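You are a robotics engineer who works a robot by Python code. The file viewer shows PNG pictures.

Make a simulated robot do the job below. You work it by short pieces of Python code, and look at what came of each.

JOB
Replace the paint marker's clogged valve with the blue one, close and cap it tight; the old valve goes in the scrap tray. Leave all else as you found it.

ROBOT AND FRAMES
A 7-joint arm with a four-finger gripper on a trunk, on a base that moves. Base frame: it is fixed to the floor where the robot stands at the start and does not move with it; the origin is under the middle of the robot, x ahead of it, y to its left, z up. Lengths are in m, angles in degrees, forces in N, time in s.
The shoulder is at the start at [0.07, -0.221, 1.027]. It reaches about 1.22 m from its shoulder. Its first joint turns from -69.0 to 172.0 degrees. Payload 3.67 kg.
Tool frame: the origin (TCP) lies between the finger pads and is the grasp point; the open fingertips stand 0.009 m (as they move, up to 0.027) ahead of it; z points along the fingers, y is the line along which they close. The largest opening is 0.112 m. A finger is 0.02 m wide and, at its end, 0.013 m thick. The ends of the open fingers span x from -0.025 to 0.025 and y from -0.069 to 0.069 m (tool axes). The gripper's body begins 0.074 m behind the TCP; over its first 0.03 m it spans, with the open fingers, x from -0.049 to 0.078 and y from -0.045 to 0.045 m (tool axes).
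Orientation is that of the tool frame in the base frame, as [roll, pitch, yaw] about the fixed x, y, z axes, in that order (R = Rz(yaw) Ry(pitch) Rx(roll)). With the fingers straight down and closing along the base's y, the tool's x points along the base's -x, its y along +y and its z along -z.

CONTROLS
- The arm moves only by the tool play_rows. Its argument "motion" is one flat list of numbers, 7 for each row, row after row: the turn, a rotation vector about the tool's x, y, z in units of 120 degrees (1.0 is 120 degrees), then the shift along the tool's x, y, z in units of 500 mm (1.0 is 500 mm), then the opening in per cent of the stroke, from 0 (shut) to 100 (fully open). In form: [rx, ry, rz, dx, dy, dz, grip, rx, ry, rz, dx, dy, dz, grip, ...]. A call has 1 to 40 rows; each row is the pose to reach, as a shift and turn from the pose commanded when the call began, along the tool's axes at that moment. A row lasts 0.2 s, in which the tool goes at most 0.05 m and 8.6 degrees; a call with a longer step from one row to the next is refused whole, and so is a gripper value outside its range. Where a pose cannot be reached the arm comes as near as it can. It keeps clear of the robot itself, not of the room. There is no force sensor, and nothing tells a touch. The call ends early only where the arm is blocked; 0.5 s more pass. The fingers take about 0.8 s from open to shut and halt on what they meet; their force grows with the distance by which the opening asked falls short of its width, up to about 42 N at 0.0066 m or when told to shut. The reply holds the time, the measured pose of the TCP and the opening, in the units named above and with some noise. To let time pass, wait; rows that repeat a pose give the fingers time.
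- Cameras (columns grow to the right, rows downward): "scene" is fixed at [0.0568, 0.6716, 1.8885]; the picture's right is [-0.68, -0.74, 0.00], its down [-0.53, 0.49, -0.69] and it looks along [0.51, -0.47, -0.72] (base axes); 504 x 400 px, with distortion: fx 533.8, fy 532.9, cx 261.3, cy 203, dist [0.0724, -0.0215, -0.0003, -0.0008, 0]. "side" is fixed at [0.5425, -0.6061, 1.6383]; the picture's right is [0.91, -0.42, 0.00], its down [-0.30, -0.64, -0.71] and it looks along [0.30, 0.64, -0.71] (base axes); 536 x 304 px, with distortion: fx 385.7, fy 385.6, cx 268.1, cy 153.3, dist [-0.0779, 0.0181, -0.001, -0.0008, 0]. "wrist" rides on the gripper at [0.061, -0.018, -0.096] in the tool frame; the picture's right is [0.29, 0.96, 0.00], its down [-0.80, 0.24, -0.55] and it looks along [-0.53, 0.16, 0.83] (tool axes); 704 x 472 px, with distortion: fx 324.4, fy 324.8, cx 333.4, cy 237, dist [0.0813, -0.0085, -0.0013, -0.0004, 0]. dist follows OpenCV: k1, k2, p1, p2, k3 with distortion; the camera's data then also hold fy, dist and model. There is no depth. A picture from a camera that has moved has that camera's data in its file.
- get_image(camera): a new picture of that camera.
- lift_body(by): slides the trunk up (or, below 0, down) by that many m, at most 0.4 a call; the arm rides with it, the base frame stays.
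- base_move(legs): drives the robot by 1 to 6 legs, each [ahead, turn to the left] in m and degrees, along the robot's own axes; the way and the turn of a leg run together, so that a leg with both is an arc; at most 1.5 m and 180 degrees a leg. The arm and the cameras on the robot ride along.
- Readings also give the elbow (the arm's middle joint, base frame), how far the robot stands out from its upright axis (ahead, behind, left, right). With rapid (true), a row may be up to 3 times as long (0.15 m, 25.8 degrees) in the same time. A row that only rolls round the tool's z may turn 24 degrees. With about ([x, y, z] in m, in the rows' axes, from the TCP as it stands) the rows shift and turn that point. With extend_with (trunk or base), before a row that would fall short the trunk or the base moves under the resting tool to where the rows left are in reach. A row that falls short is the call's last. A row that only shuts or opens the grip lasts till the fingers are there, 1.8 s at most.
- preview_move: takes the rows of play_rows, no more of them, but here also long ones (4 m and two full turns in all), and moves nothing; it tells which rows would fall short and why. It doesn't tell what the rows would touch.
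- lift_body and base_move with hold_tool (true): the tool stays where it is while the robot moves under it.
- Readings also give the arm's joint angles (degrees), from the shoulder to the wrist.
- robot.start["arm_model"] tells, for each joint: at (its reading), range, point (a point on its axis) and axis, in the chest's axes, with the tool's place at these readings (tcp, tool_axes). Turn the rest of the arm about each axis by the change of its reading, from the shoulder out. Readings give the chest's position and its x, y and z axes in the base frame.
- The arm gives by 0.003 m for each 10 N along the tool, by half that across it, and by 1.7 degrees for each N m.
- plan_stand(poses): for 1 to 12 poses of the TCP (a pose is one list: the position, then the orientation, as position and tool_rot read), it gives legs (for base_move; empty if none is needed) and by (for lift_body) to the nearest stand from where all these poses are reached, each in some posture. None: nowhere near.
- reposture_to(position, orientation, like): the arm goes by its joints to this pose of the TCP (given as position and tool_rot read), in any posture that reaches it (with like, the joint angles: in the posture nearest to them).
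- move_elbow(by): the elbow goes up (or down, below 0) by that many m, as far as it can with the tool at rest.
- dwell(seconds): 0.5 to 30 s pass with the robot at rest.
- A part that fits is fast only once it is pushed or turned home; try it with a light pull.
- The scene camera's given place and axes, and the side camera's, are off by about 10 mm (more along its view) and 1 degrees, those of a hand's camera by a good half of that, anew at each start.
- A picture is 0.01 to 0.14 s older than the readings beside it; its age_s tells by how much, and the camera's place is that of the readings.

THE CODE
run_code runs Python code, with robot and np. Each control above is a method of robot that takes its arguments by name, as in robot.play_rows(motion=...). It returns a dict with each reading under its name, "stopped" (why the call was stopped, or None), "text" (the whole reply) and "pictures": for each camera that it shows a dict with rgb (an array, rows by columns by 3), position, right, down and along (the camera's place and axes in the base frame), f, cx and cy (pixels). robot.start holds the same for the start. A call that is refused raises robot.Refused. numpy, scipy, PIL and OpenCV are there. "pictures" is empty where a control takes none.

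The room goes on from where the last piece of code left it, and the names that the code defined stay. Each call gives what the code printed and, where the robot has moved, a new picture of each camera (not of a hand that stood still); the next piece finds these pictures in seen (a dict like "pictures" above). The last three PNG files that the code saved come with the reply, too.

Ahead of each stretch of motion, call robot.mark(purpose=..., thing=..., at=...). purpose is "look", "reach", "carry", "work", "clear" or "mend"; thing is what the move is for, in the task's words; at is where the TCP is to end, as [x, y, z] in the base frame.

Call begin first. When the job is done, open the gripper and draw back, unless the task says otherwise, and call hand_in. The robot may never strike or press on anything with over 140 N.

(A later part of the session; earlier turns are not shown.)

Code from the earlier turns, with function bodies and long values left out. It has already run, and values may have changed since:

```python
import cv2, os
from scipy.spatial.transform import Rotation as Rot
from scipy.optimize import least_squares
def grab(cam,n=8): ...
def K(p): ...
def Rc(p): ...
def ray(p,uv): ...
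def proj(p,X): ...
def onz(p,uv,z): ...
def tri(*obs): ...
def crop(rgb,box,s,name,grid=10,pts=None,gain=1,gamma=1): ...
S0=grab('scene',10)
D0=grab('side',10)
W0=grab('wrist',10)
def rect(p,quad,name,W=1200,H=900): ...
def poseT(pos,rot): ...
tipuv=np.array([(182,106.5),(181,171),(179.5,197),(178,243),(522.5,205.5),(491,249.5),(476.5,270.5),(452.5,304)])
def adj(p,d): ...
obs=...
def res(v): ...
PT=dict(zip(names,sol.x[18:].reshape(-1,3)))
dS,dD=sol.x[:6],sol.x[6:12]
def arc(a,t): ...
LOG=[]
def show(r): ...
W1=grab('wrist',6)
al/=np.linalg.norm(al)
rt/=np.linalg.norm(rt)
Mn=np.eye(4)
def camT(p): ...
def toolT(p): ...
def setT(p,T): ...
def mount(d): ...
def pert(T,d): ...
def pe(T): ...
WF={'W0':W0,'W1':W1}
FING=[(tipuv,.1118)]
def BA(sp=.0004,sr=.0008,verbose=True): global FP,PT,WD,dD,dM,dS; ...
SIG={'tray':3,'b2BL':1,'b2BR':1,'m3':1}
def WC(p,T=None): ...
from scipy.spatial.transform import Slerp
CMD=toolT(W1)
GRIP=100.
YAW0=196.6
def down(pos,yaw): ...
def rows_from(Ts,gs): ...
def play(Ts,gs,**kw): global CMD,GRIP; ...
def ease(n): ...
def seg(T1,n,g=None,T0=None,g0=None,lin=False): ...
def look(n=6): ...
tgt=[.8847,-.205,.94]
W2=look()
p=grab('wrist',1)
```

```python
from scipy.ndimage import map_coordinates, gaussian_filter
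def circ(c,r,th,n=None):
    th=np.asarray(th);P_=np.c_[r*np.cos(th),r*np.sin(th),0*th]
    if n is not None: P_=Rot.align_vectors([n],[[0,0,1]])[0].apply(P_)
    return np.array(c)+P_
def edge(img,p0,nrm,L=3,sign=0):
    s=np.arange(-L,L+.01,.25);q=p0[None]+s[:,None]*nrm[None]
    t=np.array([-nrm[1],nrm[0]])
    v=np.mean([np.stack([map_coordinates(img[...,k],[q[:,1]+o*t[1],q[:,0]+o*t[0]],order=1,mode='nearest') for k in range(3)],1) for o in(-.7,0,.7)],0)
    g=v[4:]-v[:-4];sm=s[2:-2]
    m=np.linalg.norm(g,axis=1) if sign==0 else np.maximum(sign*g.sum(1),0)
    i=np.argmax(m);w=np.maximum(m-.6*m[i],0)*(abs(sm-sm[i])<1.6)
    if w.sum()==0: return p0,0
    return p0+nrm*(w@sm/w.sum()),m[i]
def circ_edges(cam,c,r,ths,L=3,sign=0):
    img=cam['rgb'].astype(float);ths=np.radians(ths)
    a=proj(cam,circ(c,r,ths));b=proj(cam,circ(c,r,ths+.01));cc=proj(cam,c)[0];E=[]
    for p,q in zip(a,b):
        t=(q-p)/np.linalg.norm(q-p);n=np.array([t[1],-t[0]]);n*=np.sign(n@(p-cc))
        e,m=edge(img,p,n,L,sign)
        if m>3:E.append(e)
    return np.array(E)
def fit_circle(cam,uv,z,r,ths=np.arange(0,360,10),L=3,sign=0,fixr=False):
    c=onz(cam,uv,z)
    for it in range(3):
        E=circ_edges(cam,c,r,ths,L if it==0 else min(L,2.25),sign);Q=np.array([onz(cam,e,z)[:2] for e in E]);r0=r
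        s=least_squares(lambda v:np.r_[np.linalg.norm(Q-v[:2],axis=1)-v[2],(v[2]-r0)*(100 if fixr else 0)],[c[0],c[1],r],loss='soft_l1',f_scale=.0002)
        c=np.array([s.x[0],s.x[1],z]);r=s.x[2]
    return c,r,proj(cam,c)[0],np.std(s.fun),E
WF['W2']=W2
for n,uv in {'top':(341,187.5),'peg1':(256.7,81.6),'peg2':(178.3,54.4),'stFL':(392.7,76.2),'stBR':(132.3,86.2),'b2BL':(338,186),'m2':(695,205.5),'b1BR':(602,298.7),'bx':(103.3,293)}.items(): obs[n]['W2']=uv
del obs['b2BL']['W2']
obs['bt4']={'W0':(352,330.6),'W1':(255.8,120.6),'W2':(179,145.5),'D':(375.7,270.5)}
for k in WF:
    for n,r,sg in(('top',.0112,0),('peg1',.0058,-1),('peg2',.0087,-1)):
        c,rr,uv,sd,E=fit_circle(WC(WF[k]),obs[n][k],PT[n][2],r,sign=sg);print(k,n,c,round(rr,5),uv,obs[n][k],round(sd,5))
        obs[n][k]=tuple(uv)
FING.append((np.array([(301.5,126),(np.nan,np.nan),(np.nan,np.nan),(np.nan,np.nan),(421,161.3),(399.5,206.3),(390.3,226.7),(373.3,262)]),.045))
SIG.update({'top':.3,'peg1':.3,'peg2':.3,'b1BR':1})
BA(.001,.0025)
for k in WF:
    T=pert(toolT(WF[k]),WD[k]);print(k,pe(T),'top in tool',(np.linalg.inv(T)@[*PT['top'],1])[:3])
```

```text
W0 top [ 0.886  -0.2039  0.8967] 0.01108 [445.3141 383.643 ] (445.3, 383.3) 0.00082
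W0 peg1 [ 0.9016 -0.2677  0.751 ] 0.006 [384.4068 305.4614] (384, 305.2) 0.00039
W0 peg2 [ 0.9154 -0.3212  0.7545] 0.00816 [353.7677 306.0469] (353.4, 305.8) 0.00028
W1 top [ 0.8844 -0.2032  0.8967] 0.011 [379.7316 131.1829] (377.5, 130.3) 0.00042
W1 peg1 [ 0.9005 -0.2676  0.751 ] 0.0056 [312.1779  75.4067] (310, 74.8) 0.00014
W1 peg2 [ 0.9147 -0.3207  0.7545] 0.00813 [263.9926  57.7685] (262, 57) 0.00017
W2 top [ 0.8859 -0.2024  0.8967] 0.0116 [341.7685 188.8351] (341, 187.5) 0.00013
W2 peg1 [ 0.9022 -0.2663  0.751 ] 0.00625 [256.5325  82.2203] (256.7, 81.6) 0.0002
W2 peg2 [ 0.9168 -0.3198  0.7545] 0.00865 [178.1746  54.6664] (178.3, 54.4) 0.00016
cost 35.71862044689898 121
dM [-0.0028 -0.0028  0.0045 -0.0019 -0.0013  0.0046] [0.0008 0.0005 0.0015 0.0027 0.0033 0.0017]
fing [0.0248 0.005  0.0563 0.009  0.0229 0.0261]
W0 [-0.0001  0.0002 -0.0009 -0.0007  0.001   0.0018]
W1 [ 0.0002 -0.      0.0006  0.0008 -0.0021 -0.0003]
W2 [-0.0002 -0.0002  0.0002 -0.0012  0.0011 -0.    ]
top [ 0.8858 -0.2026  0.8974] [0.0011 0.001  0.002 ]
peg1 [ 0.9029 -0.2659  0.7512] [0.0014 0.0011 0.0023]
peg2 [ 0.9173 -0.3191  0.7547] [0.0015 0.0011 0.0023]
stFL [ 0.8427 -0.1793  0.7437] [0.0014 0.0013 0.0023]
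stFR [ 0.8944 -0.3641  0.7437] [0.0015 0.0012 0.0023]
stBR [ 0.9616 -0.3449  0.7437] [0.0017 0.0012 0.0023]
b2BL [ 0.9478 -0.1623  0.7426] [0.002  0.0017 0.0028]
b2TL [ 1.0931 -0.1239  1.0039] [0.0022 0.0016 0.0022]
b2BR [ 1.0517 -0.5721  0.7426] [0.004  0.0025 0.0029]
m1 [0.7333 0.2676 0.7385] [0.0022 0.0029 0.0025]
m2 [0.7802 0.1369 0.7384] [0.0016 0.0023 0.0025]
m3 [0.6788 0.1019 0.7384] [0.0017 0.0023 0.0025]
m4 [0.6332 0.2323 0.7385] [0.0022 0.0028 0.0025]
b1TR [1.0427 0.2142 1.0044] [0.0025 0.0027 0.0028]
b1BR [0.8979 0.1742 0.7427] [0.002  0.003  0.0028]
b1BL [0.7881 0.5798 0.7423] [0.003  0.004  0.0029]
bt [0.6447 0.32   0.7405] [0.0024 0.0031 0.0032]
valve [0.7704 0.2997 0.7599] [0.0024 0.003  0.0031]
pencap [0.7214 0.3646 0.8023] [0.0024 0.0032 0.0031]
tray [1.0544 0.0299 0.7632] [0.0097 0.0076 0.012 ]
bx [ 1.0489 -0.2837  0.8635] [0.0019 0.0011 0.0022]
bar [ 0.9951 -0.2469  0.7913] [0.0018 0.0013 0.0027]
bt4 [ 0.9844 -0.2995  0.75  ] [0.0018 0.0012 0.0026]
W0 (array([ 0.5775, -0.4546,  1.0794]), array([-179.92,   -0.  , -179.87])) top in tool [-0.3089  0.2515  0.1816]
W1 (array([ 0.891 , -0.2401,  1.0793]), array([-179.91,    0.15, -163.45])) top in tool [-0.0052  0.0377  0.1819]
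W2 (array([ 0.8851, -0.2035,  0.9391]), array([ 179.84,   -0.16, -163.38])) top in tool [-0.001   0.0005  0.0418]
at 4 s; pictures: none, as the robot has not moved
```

```python
for n,uv in {'stFL':(403.3,70.8),'stFR':(237.7,6.2),'stBR':(230.3,78.5),'b2BL':(362.5,153.3),'b2TL':(324,403.3),'bx':(222.5,208.8),'bar':(285,162.8),'bt4':(255.7,121.2)}.items(): obs[n]['W1']=uv
for n,uv in {'stFR':(334.3,287.3),'stBR':(333.7,315.3),'bx':(353,410.7),'bar':(378.8,358.2)}.items(): obs[n]['W0']=uv
obs['stBR']['W2']=(132.6,86.4);obs['bt4']['W2']=(178.9,146.1);SIG['m2']=1
BA(.001,.0025,verbose=False);print(dM,FP)
for n in('top','peg1','peg2','stFL'):print(n,PT[n])
def WB(k): return WC(WF[k],pert(toolT(WF[k]),WD[k]))
for k in WF:
    T=pert(toolT(WF[k]),WD[k]);print(k,pe(T),'top in tool',(np.linalg.inv(T)@[*PT['top'],1])[:3])
    for n in obs:
        if k in obs[n]: print('  ',n,np.round(proj(WB(k),PT[n])[0]-obs[n][k],1),end='')
    print()
c=PT['top'];th=np.radians(np.arange(0,360,12))
pts=np.vstack([proj(WB('W2'),circ([c[0],c[1],z],r,th)) for z,r in((c[2],.0115),(.832,.012),(.77,.019))])
crop(W2['rgb'],(285,70,400,220),7,'a.png',pts=pts)
crop(D0['rgb'],(305,210,350,270),16,'b.png',pts=np.vstack([proj(adj(D0,dD),circ([c[0],c[1],z],r,th)) for z,r in((c[2],.0115),(.832,.012),(.77,.019))]))
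```

```text
[-0.0028 -0.0029  0.0045 -0.0026 -0.001   0.0043] [0.0248 0.005  0.0563 0.0089 0.0229 0.0261]
top [ 0.8856 -0.2027  0.8978]
peg1 [ 0.9027 -0.2657  0.7515]
peg2 [ 0.9172 -0.3189  0.7548]
stFL [ 0.8424 -0.1792  0.745 ]
W0 (array([ 0.5774, -0.4546,  1.0796]), array([-179.93,    0.  , -179.91])) top in tool [-0.3086  0.2517  0.1814]
   top [-0.  -0.2]   peg1 [-0.1 -0.1]   peg2 [-0.   0.1]   stFL [0.2 0.1]   stFR [0.2 0.2]   stBR [-0.   0.2]   b2BR [ 0.1 -0.2]   m3 [0.  0.3]   bx [0.1 0. ]   bar [-0.1  0. ]   bt4 [0.2 0.1]
W1 (array([ 0.891 , -0.2401,  1.0793]), array([-179.9 ,    0.14, -163.39])) top in tool [-0.005   0.0377  0.1814]
   top [-0.1 -0.2]   peg1 [0.2 0. ]   peg2 [0. 0.]   stFL [ 0.5 -0. ]   stFR [-0.1 -0.1]   stBR [-0.4  0.5]   b2BL [-0.   0.6]   b2TL [-0.1  0.1]   m2 [-0.6  0.4]   m3 [-0.  -0.2]   bx [0.2 0.4]   bar [ 0.1 -0. ]   bt4 [-0.3 -0.3]
W2 (array([ 0.8851, -0.2034,  0.939 ]), array([ 179.82,   -0.16, -163.4 ])) top in tool [-0.0008  0.0004  0.0412]
   top [0.1 0.1]   peg1 [-0.2  0. ]   peg2 [ 0. -0.]   stFL [-0.4 -0. ]   stBR [ 0.4 -0.6]   m2 [ 0.5 -0.4]   b1BR [-0.2 -0.3]   bx [-0.2 -0. ]   bt4 [0.2 0.2]
at 4 s; pictures: a.png, b.png
```

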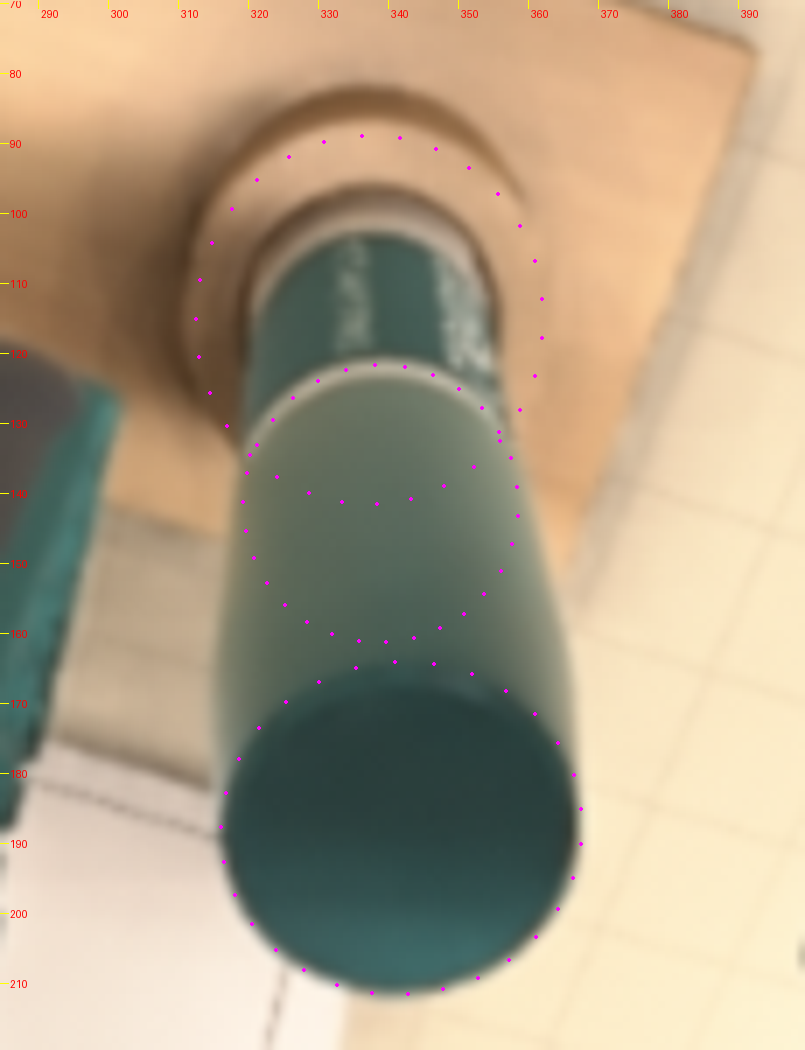

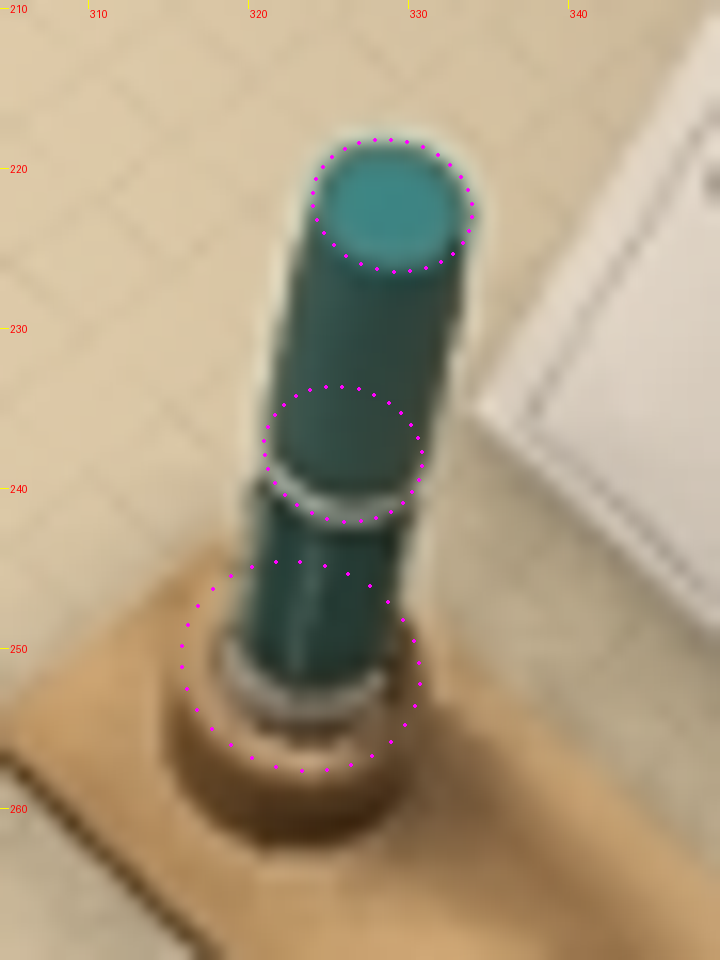

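```python
OFF=np.array([.0004,.0016,-.001])
AX=np.array([.8852,-.2043])
r=play(*seg(down([*AX,.893],YAW0),5,g=32))
W3=look()
crop(W3['rgb'],(240,70,460,310),4.5,'a.png',grid=20)
```

```text
{'t': 4.9, 'stopped': None, 'position': [0.8846, -0.2012, 0.893], 'tool_rot': [179.9, -0.3, -163.3], 'opening': 0.0354, 'joint angles': [157.0, 6.9, -20.0, 121.3, 3.2, -35.1, -23.7]}
cam-derived (array([ 0.8857, -0.2014,  0.8941]), array([ 179.7 ,   -0.11, -163.34])) minus cmd (mm) [0.4964 2.9213 1.1448] rot [0.2571 0.1895 0.0627]
at 5 s; pictures: scene, wrist, side, a.png
```

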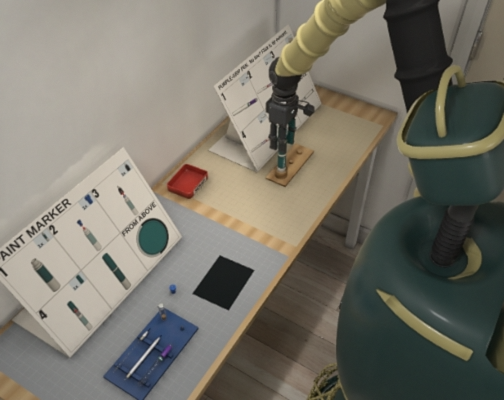

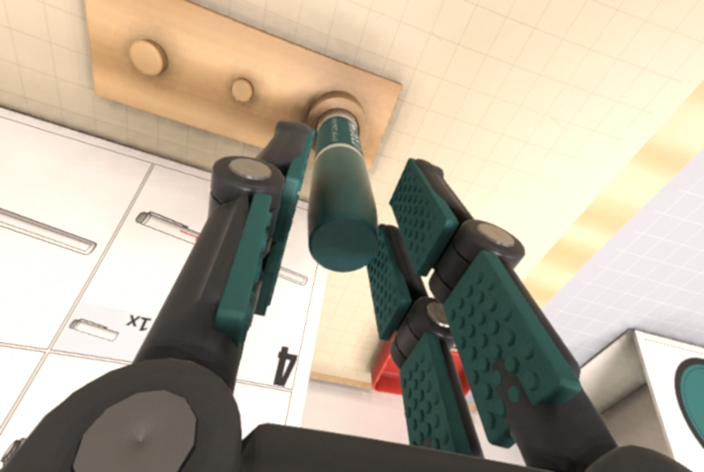

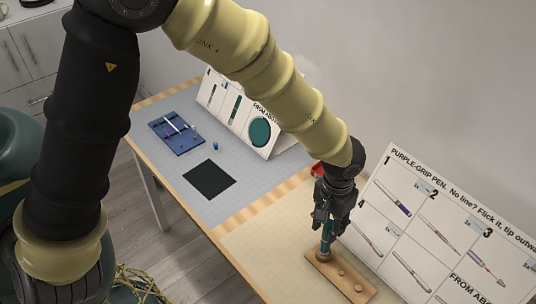

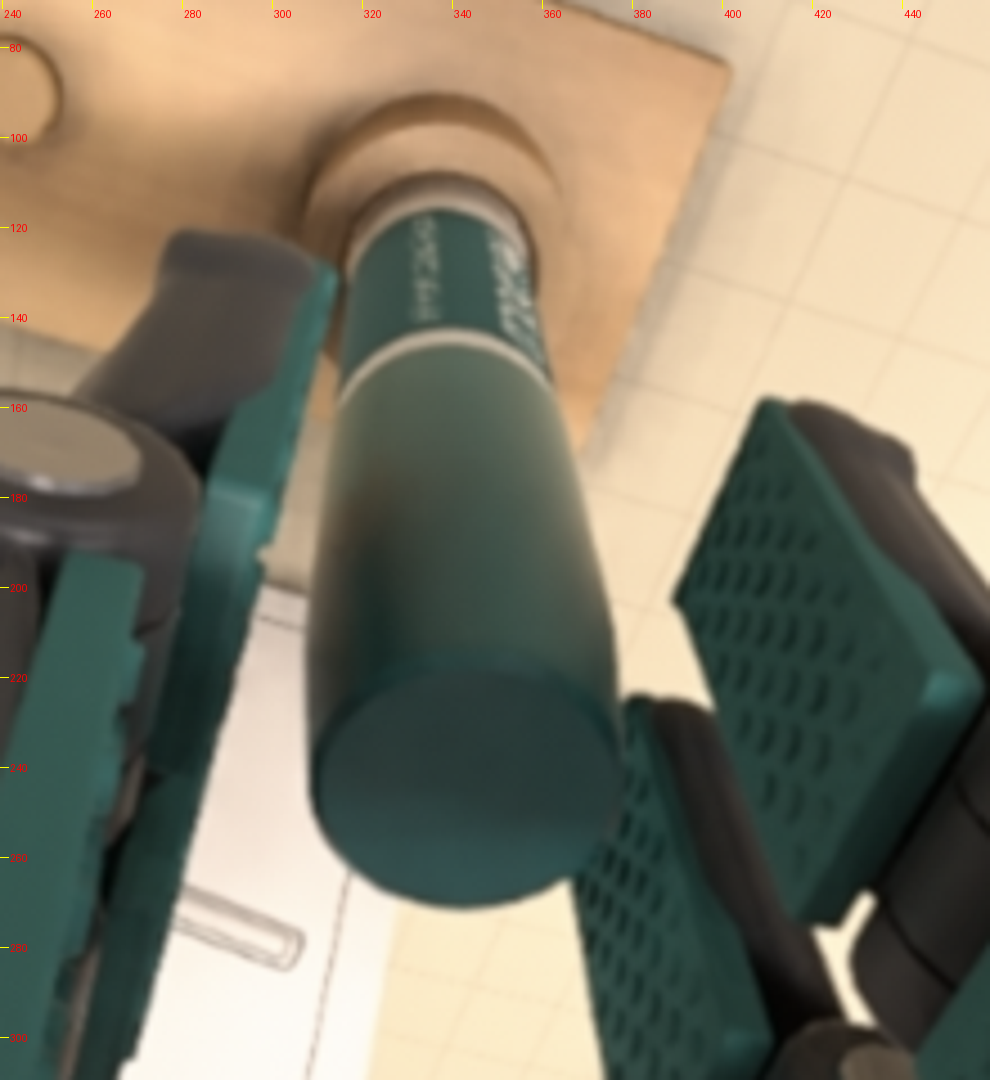

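```python
def fproj(T,X,p=W0):
    Xc=(np.atleast_2d(X)-T[:3,3])@T[:3,:3];x=Xc[:,0]/Xc[:,2];y=Xc[:,1]/Xc[:,2];k1,k2,p1,p2,k3=p['dist'];r2=x*x+y*y;g=1+k1*r2+k2*r2*r2
    return np.c_[p['f']*(x*g+2*p1*x*y+p2*(r2+2*x*x))+p['cx'],p['fy']*(y*g+p1*(r2+2*y*y)+2*p2*x*y)+p['cy']]
def frays(T,uv,p=W0):
    x=cv2.undistortPointsIter(np.array(uv,float).reshape(-1,1,2),K(p),np.array(p['dist']),None,None,(3,30,1e-9))[:,0]
    return np.c_[x,np.ones(len(x))]@T[:3,:3].T
def gray(p):
    if '_g' not in p:
        g=np.log(p['rgb'].astype(np.float32).mean(2)+10);p['_g']=gaussian_filter(g,.7)-gaussian_filter(g,4)
    return p['_g']
def match(ref,Tr,new,Tn,X,nrm,h=11,S=7):
    if (X-Tn[:3,3])@Tn[:3,2]<.03: return None
    c=fproj(Tn,X)[0];ci=np.round(c).astype(int)
    if not(h+2<=ci[0]<704-h-2 and h+2<=ci[1]<472-h-2): return None
    g=np.mgrid[-h:h+1,-h:h+1];uv=np.c_[g[1].ravel()+ci[0],g[0].ravel()+ci[1]]
    d=frays(Tn,uv);Q=Tn[:3,3]+d*(((X-Tn[:3,3])@nrm)/(d@nrm))[:,None];u=fproj(Tr,Q)
    if u.min()<1 or u[:,0].max()>702 or u[:,1].max()>470: return None
    t=map_coordinates(gray(ref),[u[:,1],u[:,0]],order=1).reshape(2*h+1,-1).astype(np.float32)
    G=np.pad(gray(new),S+2,mode='edge');o=S+2
    m=cv2.matchTemplate(G[ci[1]-h-S+o:ci[1]+h+S+1+o,ci[0]-h-S+o:ci[0]+h+S+1+o],t,cv2.TM_CCOEFF_NORMED)
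    i,j=np.unravel_index(m.argmax(),m.shape)
    if not(0<i<2*S and 0<j<2*S): return None
    H=np.array([[m[i,j+1]-2*m[i,j]+m[i,j-1],(m[i+1,j+1]+m[i-1,j-1]-m[i+1,j-1]-m[i-1,j+1])/4],[0,m[i+1,j]-2*m[i,j]+m[i-1,j]]]);H[1,0]=H[0,1]
    ev=np.linalg.eigvalsh(-H)
    if ev[0]<.015: return None
    dx=-np.linalg.solve(H,[(m[i,j+1]-m[i,j-1])/2,(m[i+1,j]-m[i-1,j])/2])
    if abs(dx).max()>1: return None
    return c+[j-S,i-S]+dx,m[i,j]
TL={k:pert(toolT(WF[k]),WD[k]) for k in WF}
bn=np.cross(PT['b2BR']-PT['b2BL'],PT['b2TL']-PT['b2BL']);bn/=np.linalg.norm(bn);print(bn,[(PT[k]-PT['b2BL'])@bn for k in('bx','bar','bt4')])
UP=np.array([0,0,1.])
FE=[]
def addfeat(k,poly,X0,nrm,N,md=16):
    m=np.zeros((472,704),np.uint8);cv2.fillPoly(m,[np.int32(poly)],255);T=TL[k]@mount(dM)
    c=cv2.goodFeaturesToTrack(gaussian_filter(gray(WF[k]),.6),N,.002,md,mask=m,blockSize=7)[:,0]
    d=frays(T,c);Q=T[:3,3]+d*(((X0-T[:3,3])@nrm)/(d@nrm))[:,None]
    for q,uv in zip(Q,c): FE.append(dict(X=q,n=nrm,ref=k,obs={k:uv.astype(float)}))
addfeat('W2',[(260,5),(660,5),(540,150),(400,130),(425,60)],np.array([0,0,.7395]),UP,45,22)
addfeat('W2',[(5,5),(105,5),(110,85),(5,55)],np.array([0,0,.7395]),UP,8,20)
addfeat('W1',[(195,110),(345,160),(310,395),(200,365),(190,330)],PT['bx'],bn,30,12)
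addfeat('W2',[(5,90),(170,140),(110,330),(5,420)],PT['bx'],bn,15,14)
addfeat('W1',[(300,5),(590,5),(450,220),(380,215),(425,60)],np.array([0,0,.7395]),UP,30,20)
for n in('peg1','peg2'): FE.append(dict(X=PT[n].copy(),n=UP,ref='W2',obs={'W2':np.array(obs[n]['W2'])},h=18))
for n in('stFL','stBR'): FE.append(dict(X=PT[n].copy(),n=UP,ref='W2',obs={'W2':np.array(obs[n]['W2'])}))
def track(p,T,S=7,thr=.7):
    M=mount(dM);out={}
    for i,f in enumerate(FE):
        if WF[f['ref']] is p: continue
        m=match(WF[f['ref']],TL[f['ref']]@M,p,T@M,f['X'],f['n'],h=f.get('h',11),S=S)
        if m and m[1]>thr: out[i]=m[0]
    return out
def locate(p,key=None,T=None,quiet=False):
    T0_=toolT(p) if T is None else T;T=T0_;M=mount(dM)
    for S in(7,3):
        o=track(p,T,S);X=np.array([FE[i]['X'] for i in o]);U=np.array(list(o.values()))
        s=least_squares(lambda d:np.r_[(fproj(pert(T0_,d)@M,X)-U).ravel()/.35,d[:3]/.0012,d[3:]/.003],np.zeros(6),x_scale=.001,loss='cauchy',f_scale=2)
        T=pert(T0_,s.x)
    e=np.linalg.norm(fproj(T@M,X)-U,axis=1)
    if not quiet: print('located',pe(T),'n',len(o),'med px',round(np.median(e),2),'minus cmd mm',(T[:3,3]-CMD[:3,3])*1000)
    if key:
        WF[key]=p;TL[key]=T
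        for i,ee in zip(o,e):
            if ee<2: FE[i]['obs'][key]=o[i]
    return T
for k in('W0','W1','W2'):
    Tk=TL[k];o=track(WF[k],Tk,4);e=np.array([fproj(Tk@mount(dM),FE[i]['X'])[0]-o[i] for i in o]);print(k,len(o),np.median(e,0),np.median(abs(e),0))
    for i in o: FE[i]['obs'][k]=o[i]
T3=locate(W3,'W3')
c,rr,uv,sd,E=fit_circle(WC(W3,T3),(343,243),PT['top'][2],.0115,ths=np.arange(-100,101,8));print(c,rr,uv,sd,(np.linalg.inv(T3)@[*c,1]))
crop(W3['rgb'],(0,0,704,472),2,'a.png',grid=50,pts=[f['obs']['W3'] for f in FE if 'W3' in f['obs']]+list(E))
```

```text
[-0.8408 -0.2127  0.4979] [np.float64(0.0019689361114109695), np.float64(0.0016769711035747033), np.float64(0.0008177390975301667)]
W0 11 [0.0808 0.2198] [0.0841 0.2198]
W1 50 [0.5028 0.1543] [0.5028 0.1571]
W2 23 [-0.6716 -0.2609] [0.6716 0.2684]
located (array([ 0.8862, -0.2018,  0.8935]), array([ 179.77,   -0.16, -163.35])) n 65 med px 0.22 minus cmd mm [1.0259 2.5151 0.5383]
[ 0.8855 -0.2026  0.8978] 0.011760613729549455 [343.9527 243.771 ] 0.00019343862318449117 [ 0.001  -0.0005 -0.0043  1.    ]
at 5 s; pictures: a.png
```

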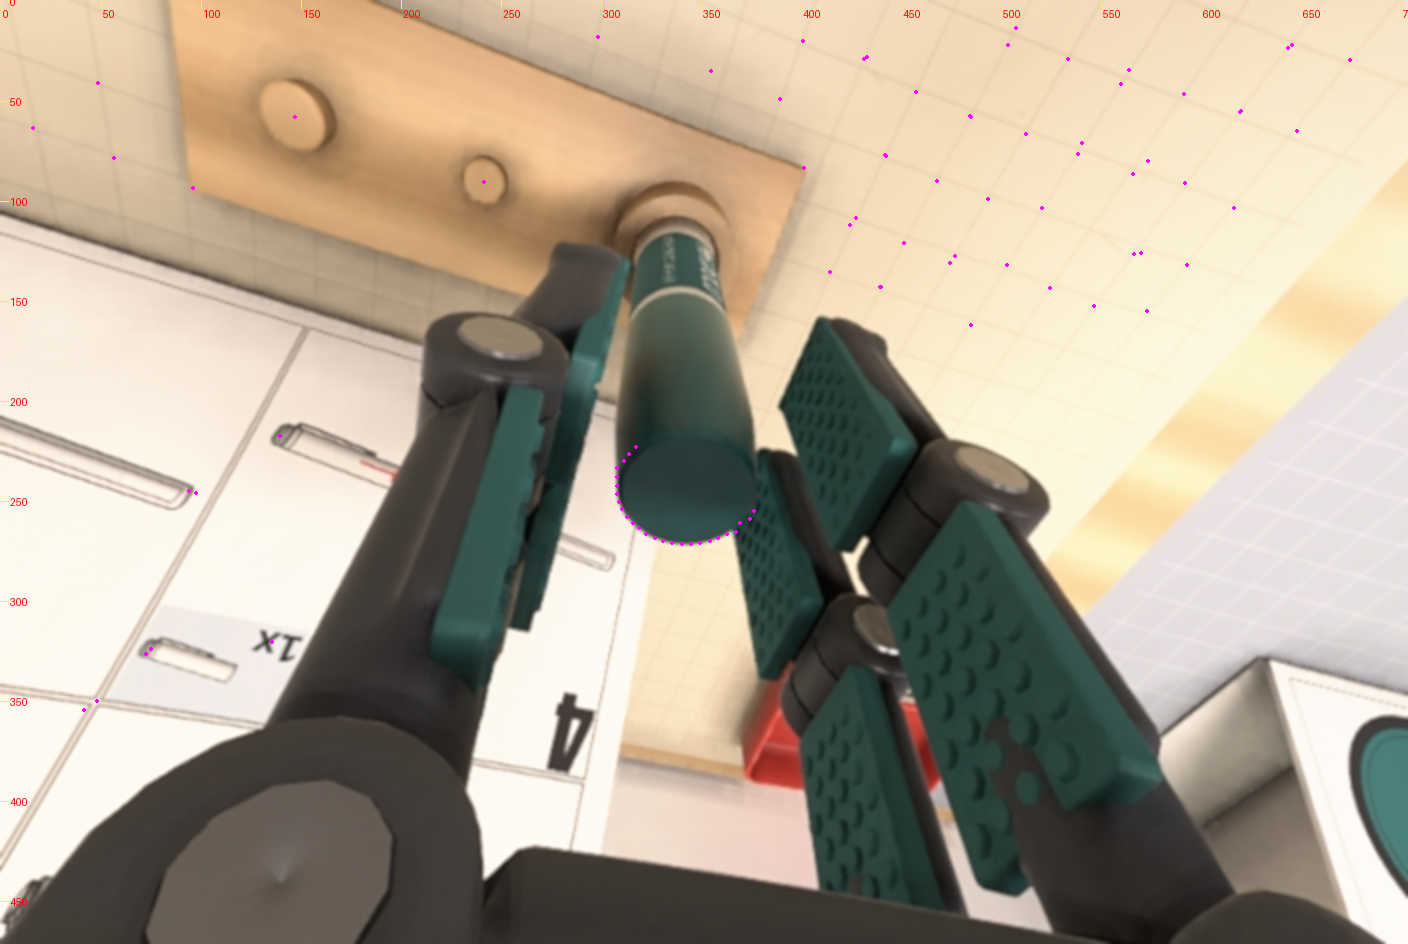

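```python
from scipy.sparse import lil_matrix
obs['top']['W3']=tuple(uv)
for n,r_ in(('peg1',.006),('peg2',.0086)):
    c,rr,u,sd,E=fit_circle(WC(W3,T3),proj(WC(W3,T3),PT[n])[0],PT[n][2],r_,sign=-1);print(n,c,rr,u);obs[n]['W3']=tuple(u)
FING.append((np.array([(314.2,130),(np.nan,np.nan),(np.nan,np.nan),(np.nan,np.nan),(409.5,157.8),(388.8,202.7),(np.nan,np.nan),(np.nan,np.nan)]),.0354))
def BA2(verbose=True):
    global dS,dD,dM,FP,ZT
    names=list(obs);wf=list(WF);nw=len(wf);nf=len(FING);TT={k:toolT(WF[k]) for k in wf}
    fe=[f for f in FE if len(f['obs'])>1]
    allobs=[obs[n] for n in names]+[f['obs'] for f in fe];sig=np.array([SIG.get(n,.5) for n in names]+[.3]*len(fe))
    X0=np.array([PT[n] for n in names]+[f['X'] for f in fe]);ix={n:i for i,n in enumerate(names)}
    tab=[len(names)+i for i,f in enumerate(fe) if f['n'] is UP and f['X'][2]<.743 and not f.get('free')]
    per={c:([i for i,o in enumerate(allobs) if c in o]) for c in ['S','D']+wf};U={c:np.array([allobs[i][c] for i in per[c]]).reshape(-1,2) for c in per}
    o1=18+6*nw;o2=o1+3+2*nf
    def res(v):
        M=mount(v[12:18]);X=v[o2:].reshape(-1,3);r=[]
        for c in per:
            if c in 'SD': p=S0 if c=='S' else D0;T=pert(camT(p),v[:6] if c=='S' else v[6:12])
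            else: i=wf.index(c);p=W0;T=pert(TT[c],v[18+6*i:24+6*i])@M
            r.append(((fproj(T,X[per[c]],p)-U[c])/sig[per[c],None]).ravel())
        r+=[v[0:3]/.01,v[3:6]/.012,v[6:9]/.01,v[9:12]/.012,v[12:15]/.005,v[15:18]/.008,(v[18:o1].reshape(-1,6)/np.array([.001]*3+[.0017]*3)).ravel()]
        Z=lambda n:X[ix[n],2]
        r.append([(v[o1+2]-Z(k))/.001 for k in('m1','m2','m3','m4')]+[(Z('stFL')-Z(k))/.0003 for k in('stFR','stBR')]+[(Z('b2BL')-Z(k))/.001 for k in('b2BR','b1BR','b1BL')])
        r.append((X[tab,2]-v[o1+2])/.0001)
        xo,xi=v[o1:o1+2];r.append([(xo-.025)/.0006,(xi-.005)/.0006])
        for j,(uv,op) in enumerate(FING):
            y0,z0=v[o1+3+2*j:o1+5+2*j]
            r.append(np.nan_to_num((fproj(M,np.array([(x,y,z0) for y in(-y0,y0) for x in(xo,xi,-xi,-xo)]))-uv)/.7).ravel())
            r.append([(y0-op/2)/.001,(z0-.009)/.0007 if op>.11 else (z0-.0265)/.001])
        return np.concatenate(r)
    d0=[np.r_[TL[k][:3,3]-TT[k][:3,3],Rot.from_matrix(TL[k][:3,:3]@TT[k][:3,:3].T).as_rotvec()] for k in wf]
    v0=np.r_[dS,dD,dM,np.ravel(d0),.025,.005,.7395,np.ravel([[op/2,.009 if op>.11 else .026] for _,op in FING]),X0.ravel()]
    sol=least_squares(res,v0,x_scale=.001,loss='soft_l1',f_scale=1.5,max_nfev=25)
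    v=sol.x;dS,dD,dM=v[:6],v[6:12],v[12:18];FP=v[o1:o2];X=v[o2:].reshape(-1,3);ZT=v[o1+2]
    for i,k in enumerate(wf): TL[k]=pert(TT[k],v[18+6*i:24+6*i])
    PT.update(dict(zip(names,X)))
    for f,x in zip(fe,X[len(names):]): f['X']=x
    sd=np.sqrt(np.diag(np.linalg.pinv(sol.jac.T@sol.jac)))
    if verbose:
        print('cost',sol.cost,len(sol.fun)-len(v));print('dM',dM,sd[12:18]);print('fing',FP)
        for n in('top','peg1','peg2','stFL','valve'): print(n,PT[n])
        for k in wf: print(k,pe(TL[k]),'top in tool',(np.linalg.inv(TL[k])@[*PT['top'],1])[:3])
import time;t=time.time();BA2();print(time.time()-t)
```

```text
peg1 [ 0.9025 -0.2658  0.7515] 0.006334067939729405 [241.6482  90.3227]
peg2 [ 0.9173 -0.3191  0.7548] 0.00871498714552672 [146.193   57.9304]
cost 75.35028962466522 417
dM [-0.0027 -0.0028  0.0046 -0.0012 -0.0019  0.0044] [0.0008 0.0004 0.0015 0.0019 0.0027 0.0016]
fing [0.0248 0.0051 0.7395 0.0563 0.009  0.0229 0.0262 0.0183 0.0266]
top [ 0.8853 -0.2027  0.8981]
peg1 [ 0.9026 -0.2659  0.7524]
peg2 [ 0.9171 -0.319   0.7559]
stFL [ 0.8424 -0.1795  0.7458]
valve [0.7697 0.2982 0.761 ]
W0 (array([ 0.5773, -0.4542,  1.0795]), array([-179.97,    0.04, -179.92])) top in tool [-0.3082  0.2511  0.1815]
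W1 (array([ 0.8909, -0.2399,  1.08  ]), array([-179.95,    0.11, -163.41])) top in tool [-0.0049  0.0374  0.1818]
W2 (array([ 0.8849, -0.2034,  0.939 ]), array([ 179.83,   -0.12, -163.39])) top in tool [-0.0007  0.0004  0.0409]
W3 (array([ 0.8861, -0.2018,  0.8937]), array([ 179.78,   -0.14, -163.34])) top in tool [ 0.0011 -0.0006 -0.0045]
13.195356130599976
at 5 s; pictures: none, as the robot has not moved
```

```python
AX=AX+np.array([-.0008,-.0009])
T=down([*AX,.893],YAW0)
r=play([T,T],[26,0])
W4=look();T4=locate(W4,'W4')
print('top in tool',(np.linalg.inv(T4)@[*PT['top'],1])[:3])
c,rr,uv,sd,E=fit_circle(WC(W4,T4),(343,243),PT['top'][2],.0117,ths=np.arange(-60,61,6),fixr=True);print(c,rr,uv,sd,(np.linalg.inv(T4)@[*c,1]))
crop(W4['rgb'],(240,70,460,310),4.5,'a.png',grid=20,pts=E)
```

```text
{'t': 5.7, 'stopped': None, 'position': [0.8856, -0.2021, 0.8937], 'tool_rot': [179.9, 0.0, -163.3], 'opening': 0.0237, 'joint angles': [157.2, 6.9, -20.1, 121.4, 3.1, -34.9, -23.7]}
cam-derived (array([ 0.8848, -0.2025,  0.894 ]), array([ 179.82,    0.06, -163.3 ])) minus cmd (mm) [0.3911 2.745  0.9797] rot [ 0.19   -0.0009  0.1015]
located (array([ 0.8857, -0.2034,  0.8942]), array([ 179.96,   -0.  , -163.34])) n 68 med px 0.09 minus cmd mm [1.3371 1.8004 1.2182]
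top in tool [ 0.0003  0.0008 -0.0039]
[ 0.8859 -0.2031  0.8981] 0.011699923203674143 [344.9466 246.6439] 0.0001039377309713676 [-0.0002  0.0002 -0.0039  1.    ]
at 6 s; pictures: scene, wrist, side, a.png
```

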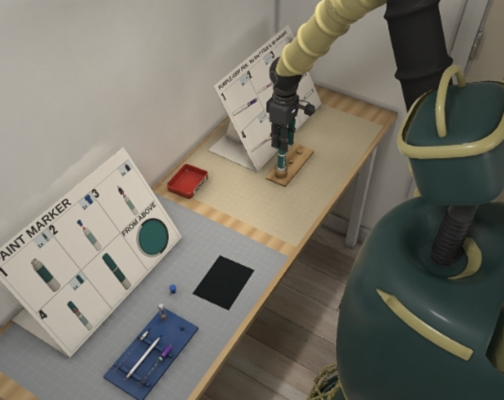

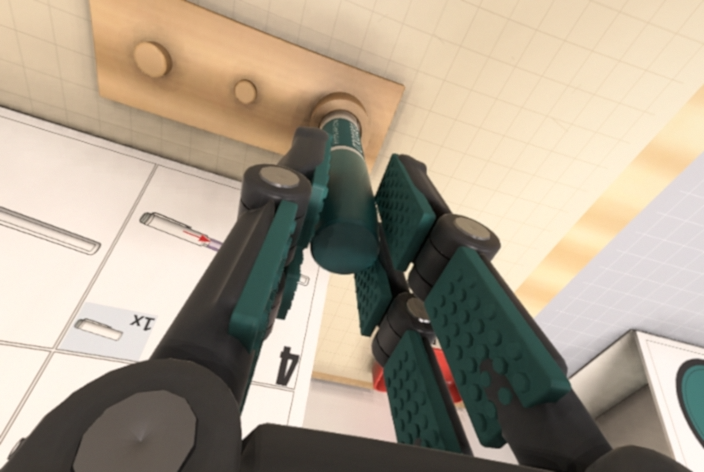

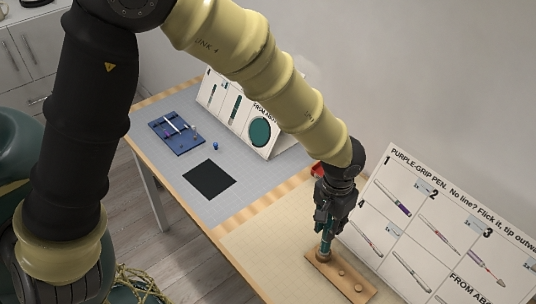

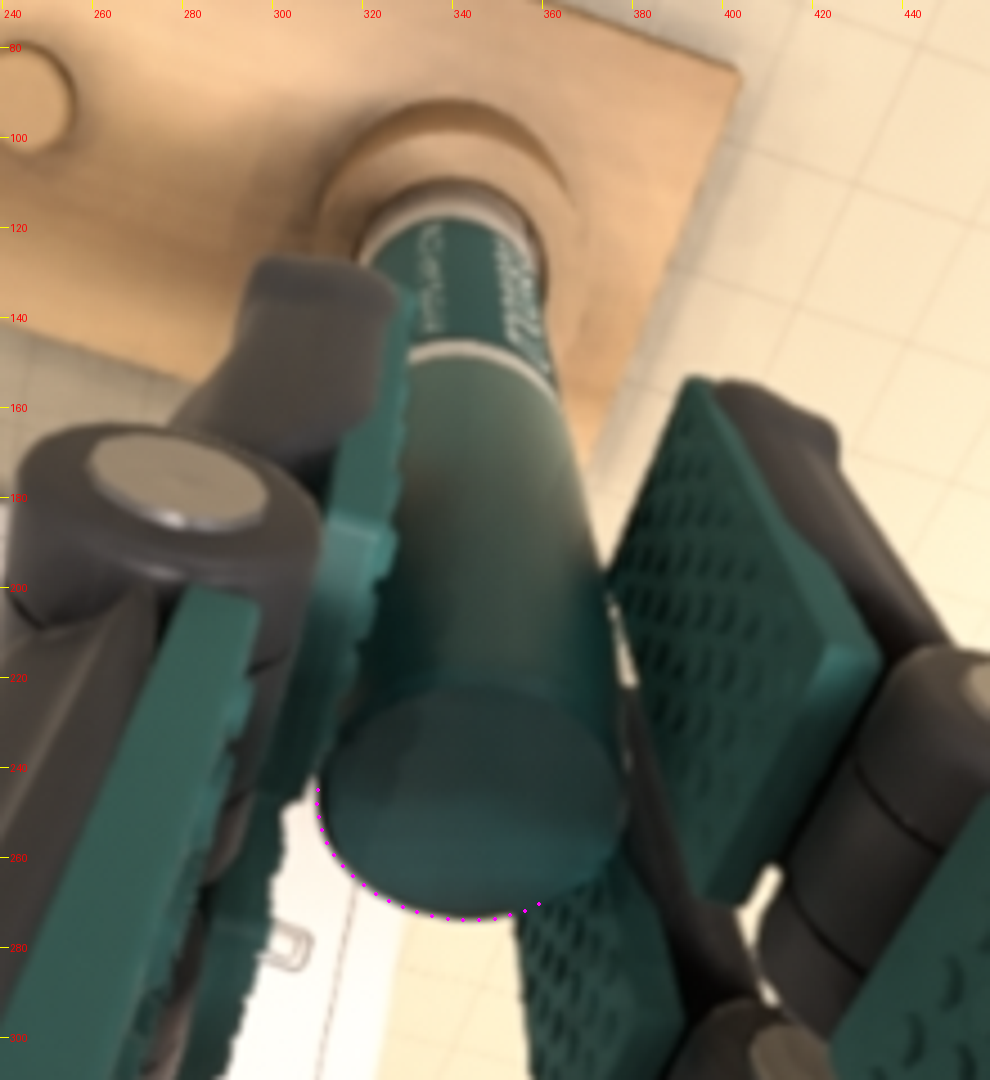

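```python
robot.mark(purpose="work",thing="paint marker's cap",at=[*AX,.908])
r=play(*seg(down([*AX,.908],YAW0),6))
W5=look();T5=locate(W5,'W5')
crop(W5['rgb'],(270,70,420,290),5,'a.png',grid=20)
D5=grab('side',6);crop(D5['rgb'],(295,180,365,280),10,'b.png')
```

```text
{'t': 7.3, 'stopped': None, 'position': [0.8841, -0.2034, 0.9073], 'tool_rot': [179.7, 0.0, -163.3], 'opening': 0.0237, 'joint angles': [158.5, 6.8, -20.4, 121.1, 3.0, -36.5, -23.8]}
cam-derived (array([ 0.8855, -0.2056,  0.9095]), array([ 179.71,    0.15, -163.24])) minus cmd (mm) [ 1.0534 -0.379   1.5171] rot [ 0.3203 -0.0616  0.1644]
located (array([ 0.8855, -0.2045,  0.9082]), array([ 179.72,    0.1 , -163.35])) n 68 med px 0.08 minus cmd mm [1.0977 0.666  0.1983]
at 7 s; pictures: scene, wrist, side, a.png, b.png
```

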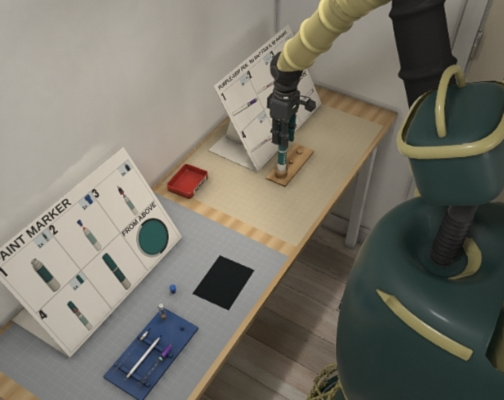

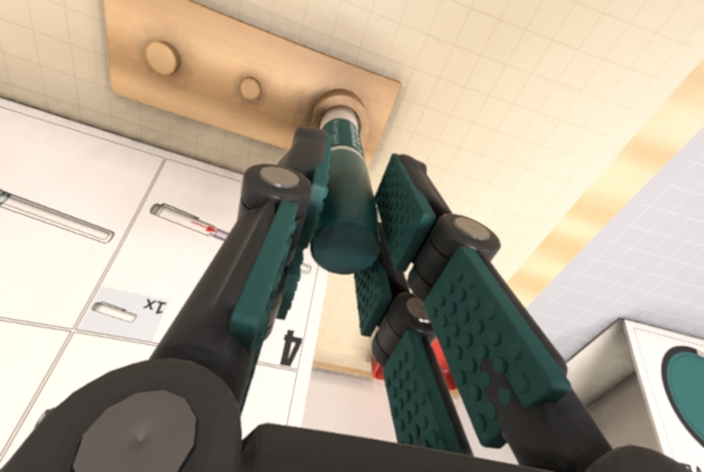

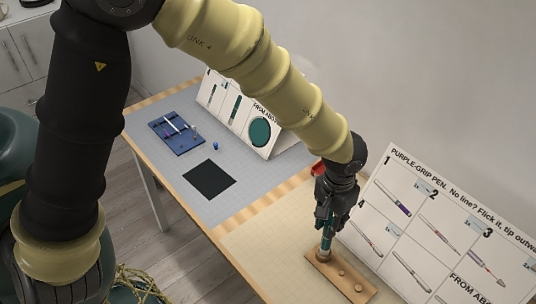

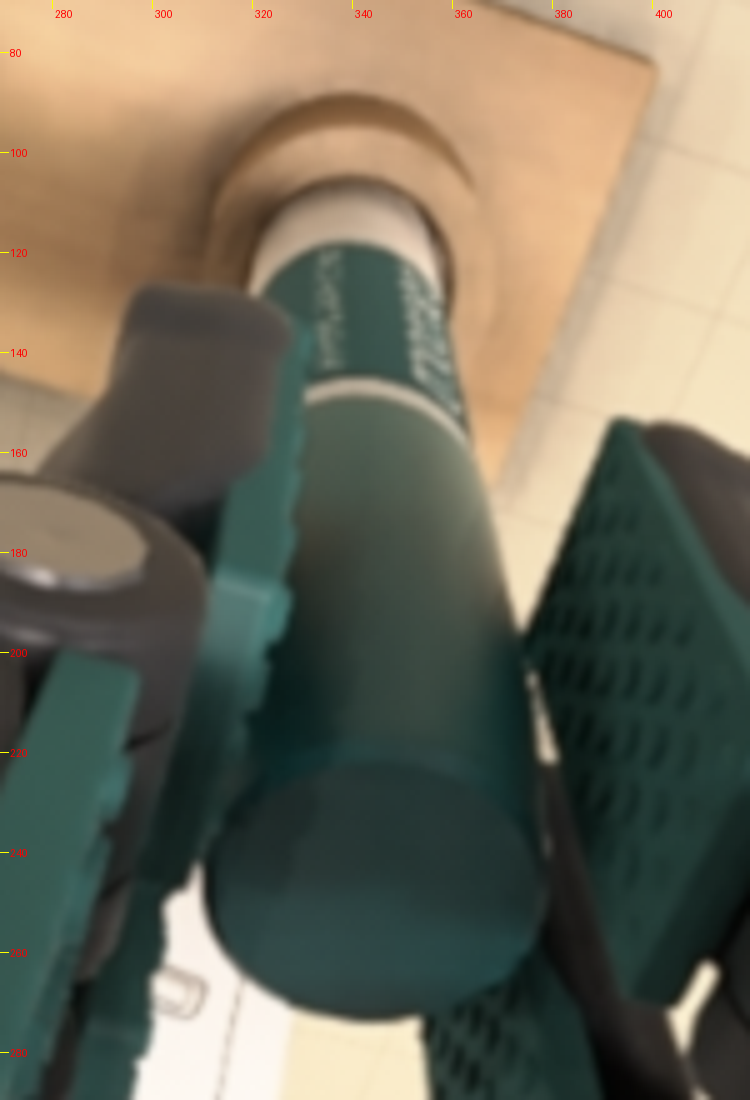

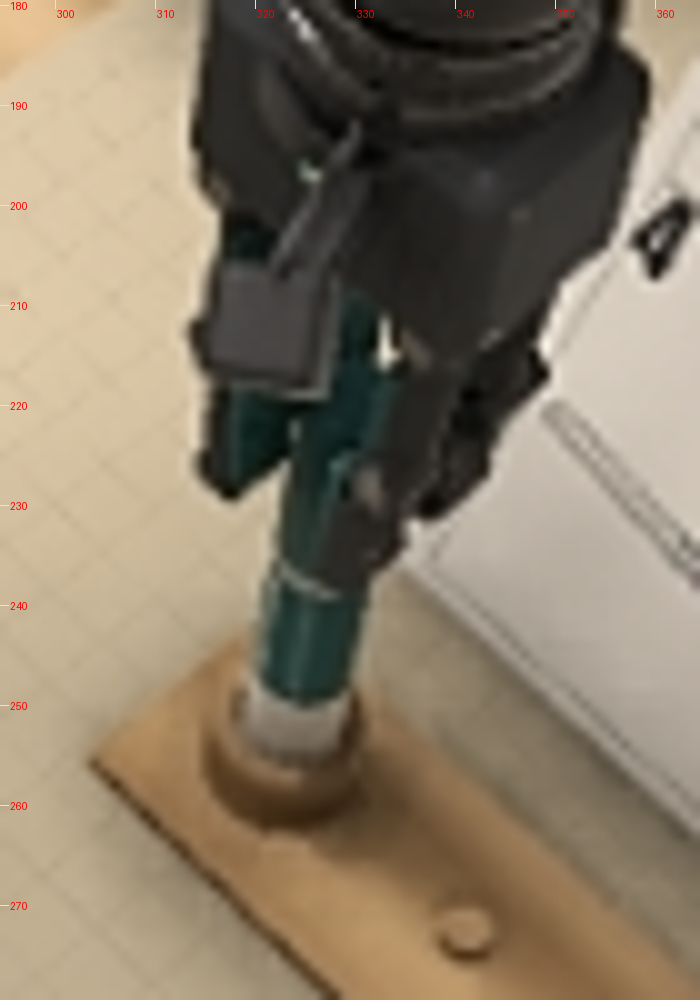

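```python
robot.mark(purpose="mend",thing="paint marker back into its socket",at=[*AX,.890])
r=play(*seg(down([*AX,.890],YAW0),6))
W6=look();T6=locate(W6,'W6')
crop(W6['rgb'],(270,70,420,290),5,'a.png',grid=20)
crop(W3['rgb'],(295,80,385,170),10,'b.png',grid=20,gamma=.8)
crop(W5['rgb'],(295,80,385,170),10,'c.png',grid=20,gamma=.8)
```

```text
{'t': 8.6, 'stopped': None, 'position': [0.8835, -0.2024, 0.8924], 'tool_rot': [179.8, 0.0, -163.3], 'opening': 0.0237, 'joint angles': [157.2, 7.1, -20.2, 121.5, 2.9, -34.8, -23.8]}
cam-derived (array([ 0.8861, -0.2032,  0.8951]), array([ 179.88,    0.12, -163.37])) minus cmd (mm) [1.6731 2.0013 5.1279] rot [ 0.146  -0.0819  0.0259]
located (array([ 0.8849, -0.2044,  0.8941]), array([ 179.84,    0.11, -163.36])) n 67 med px 0.09 minus cmd mm [0.5059 0.8368 4.099 ]
at 9 s; pictures: scene, wrist, side, a.png, b.png, c.png
```

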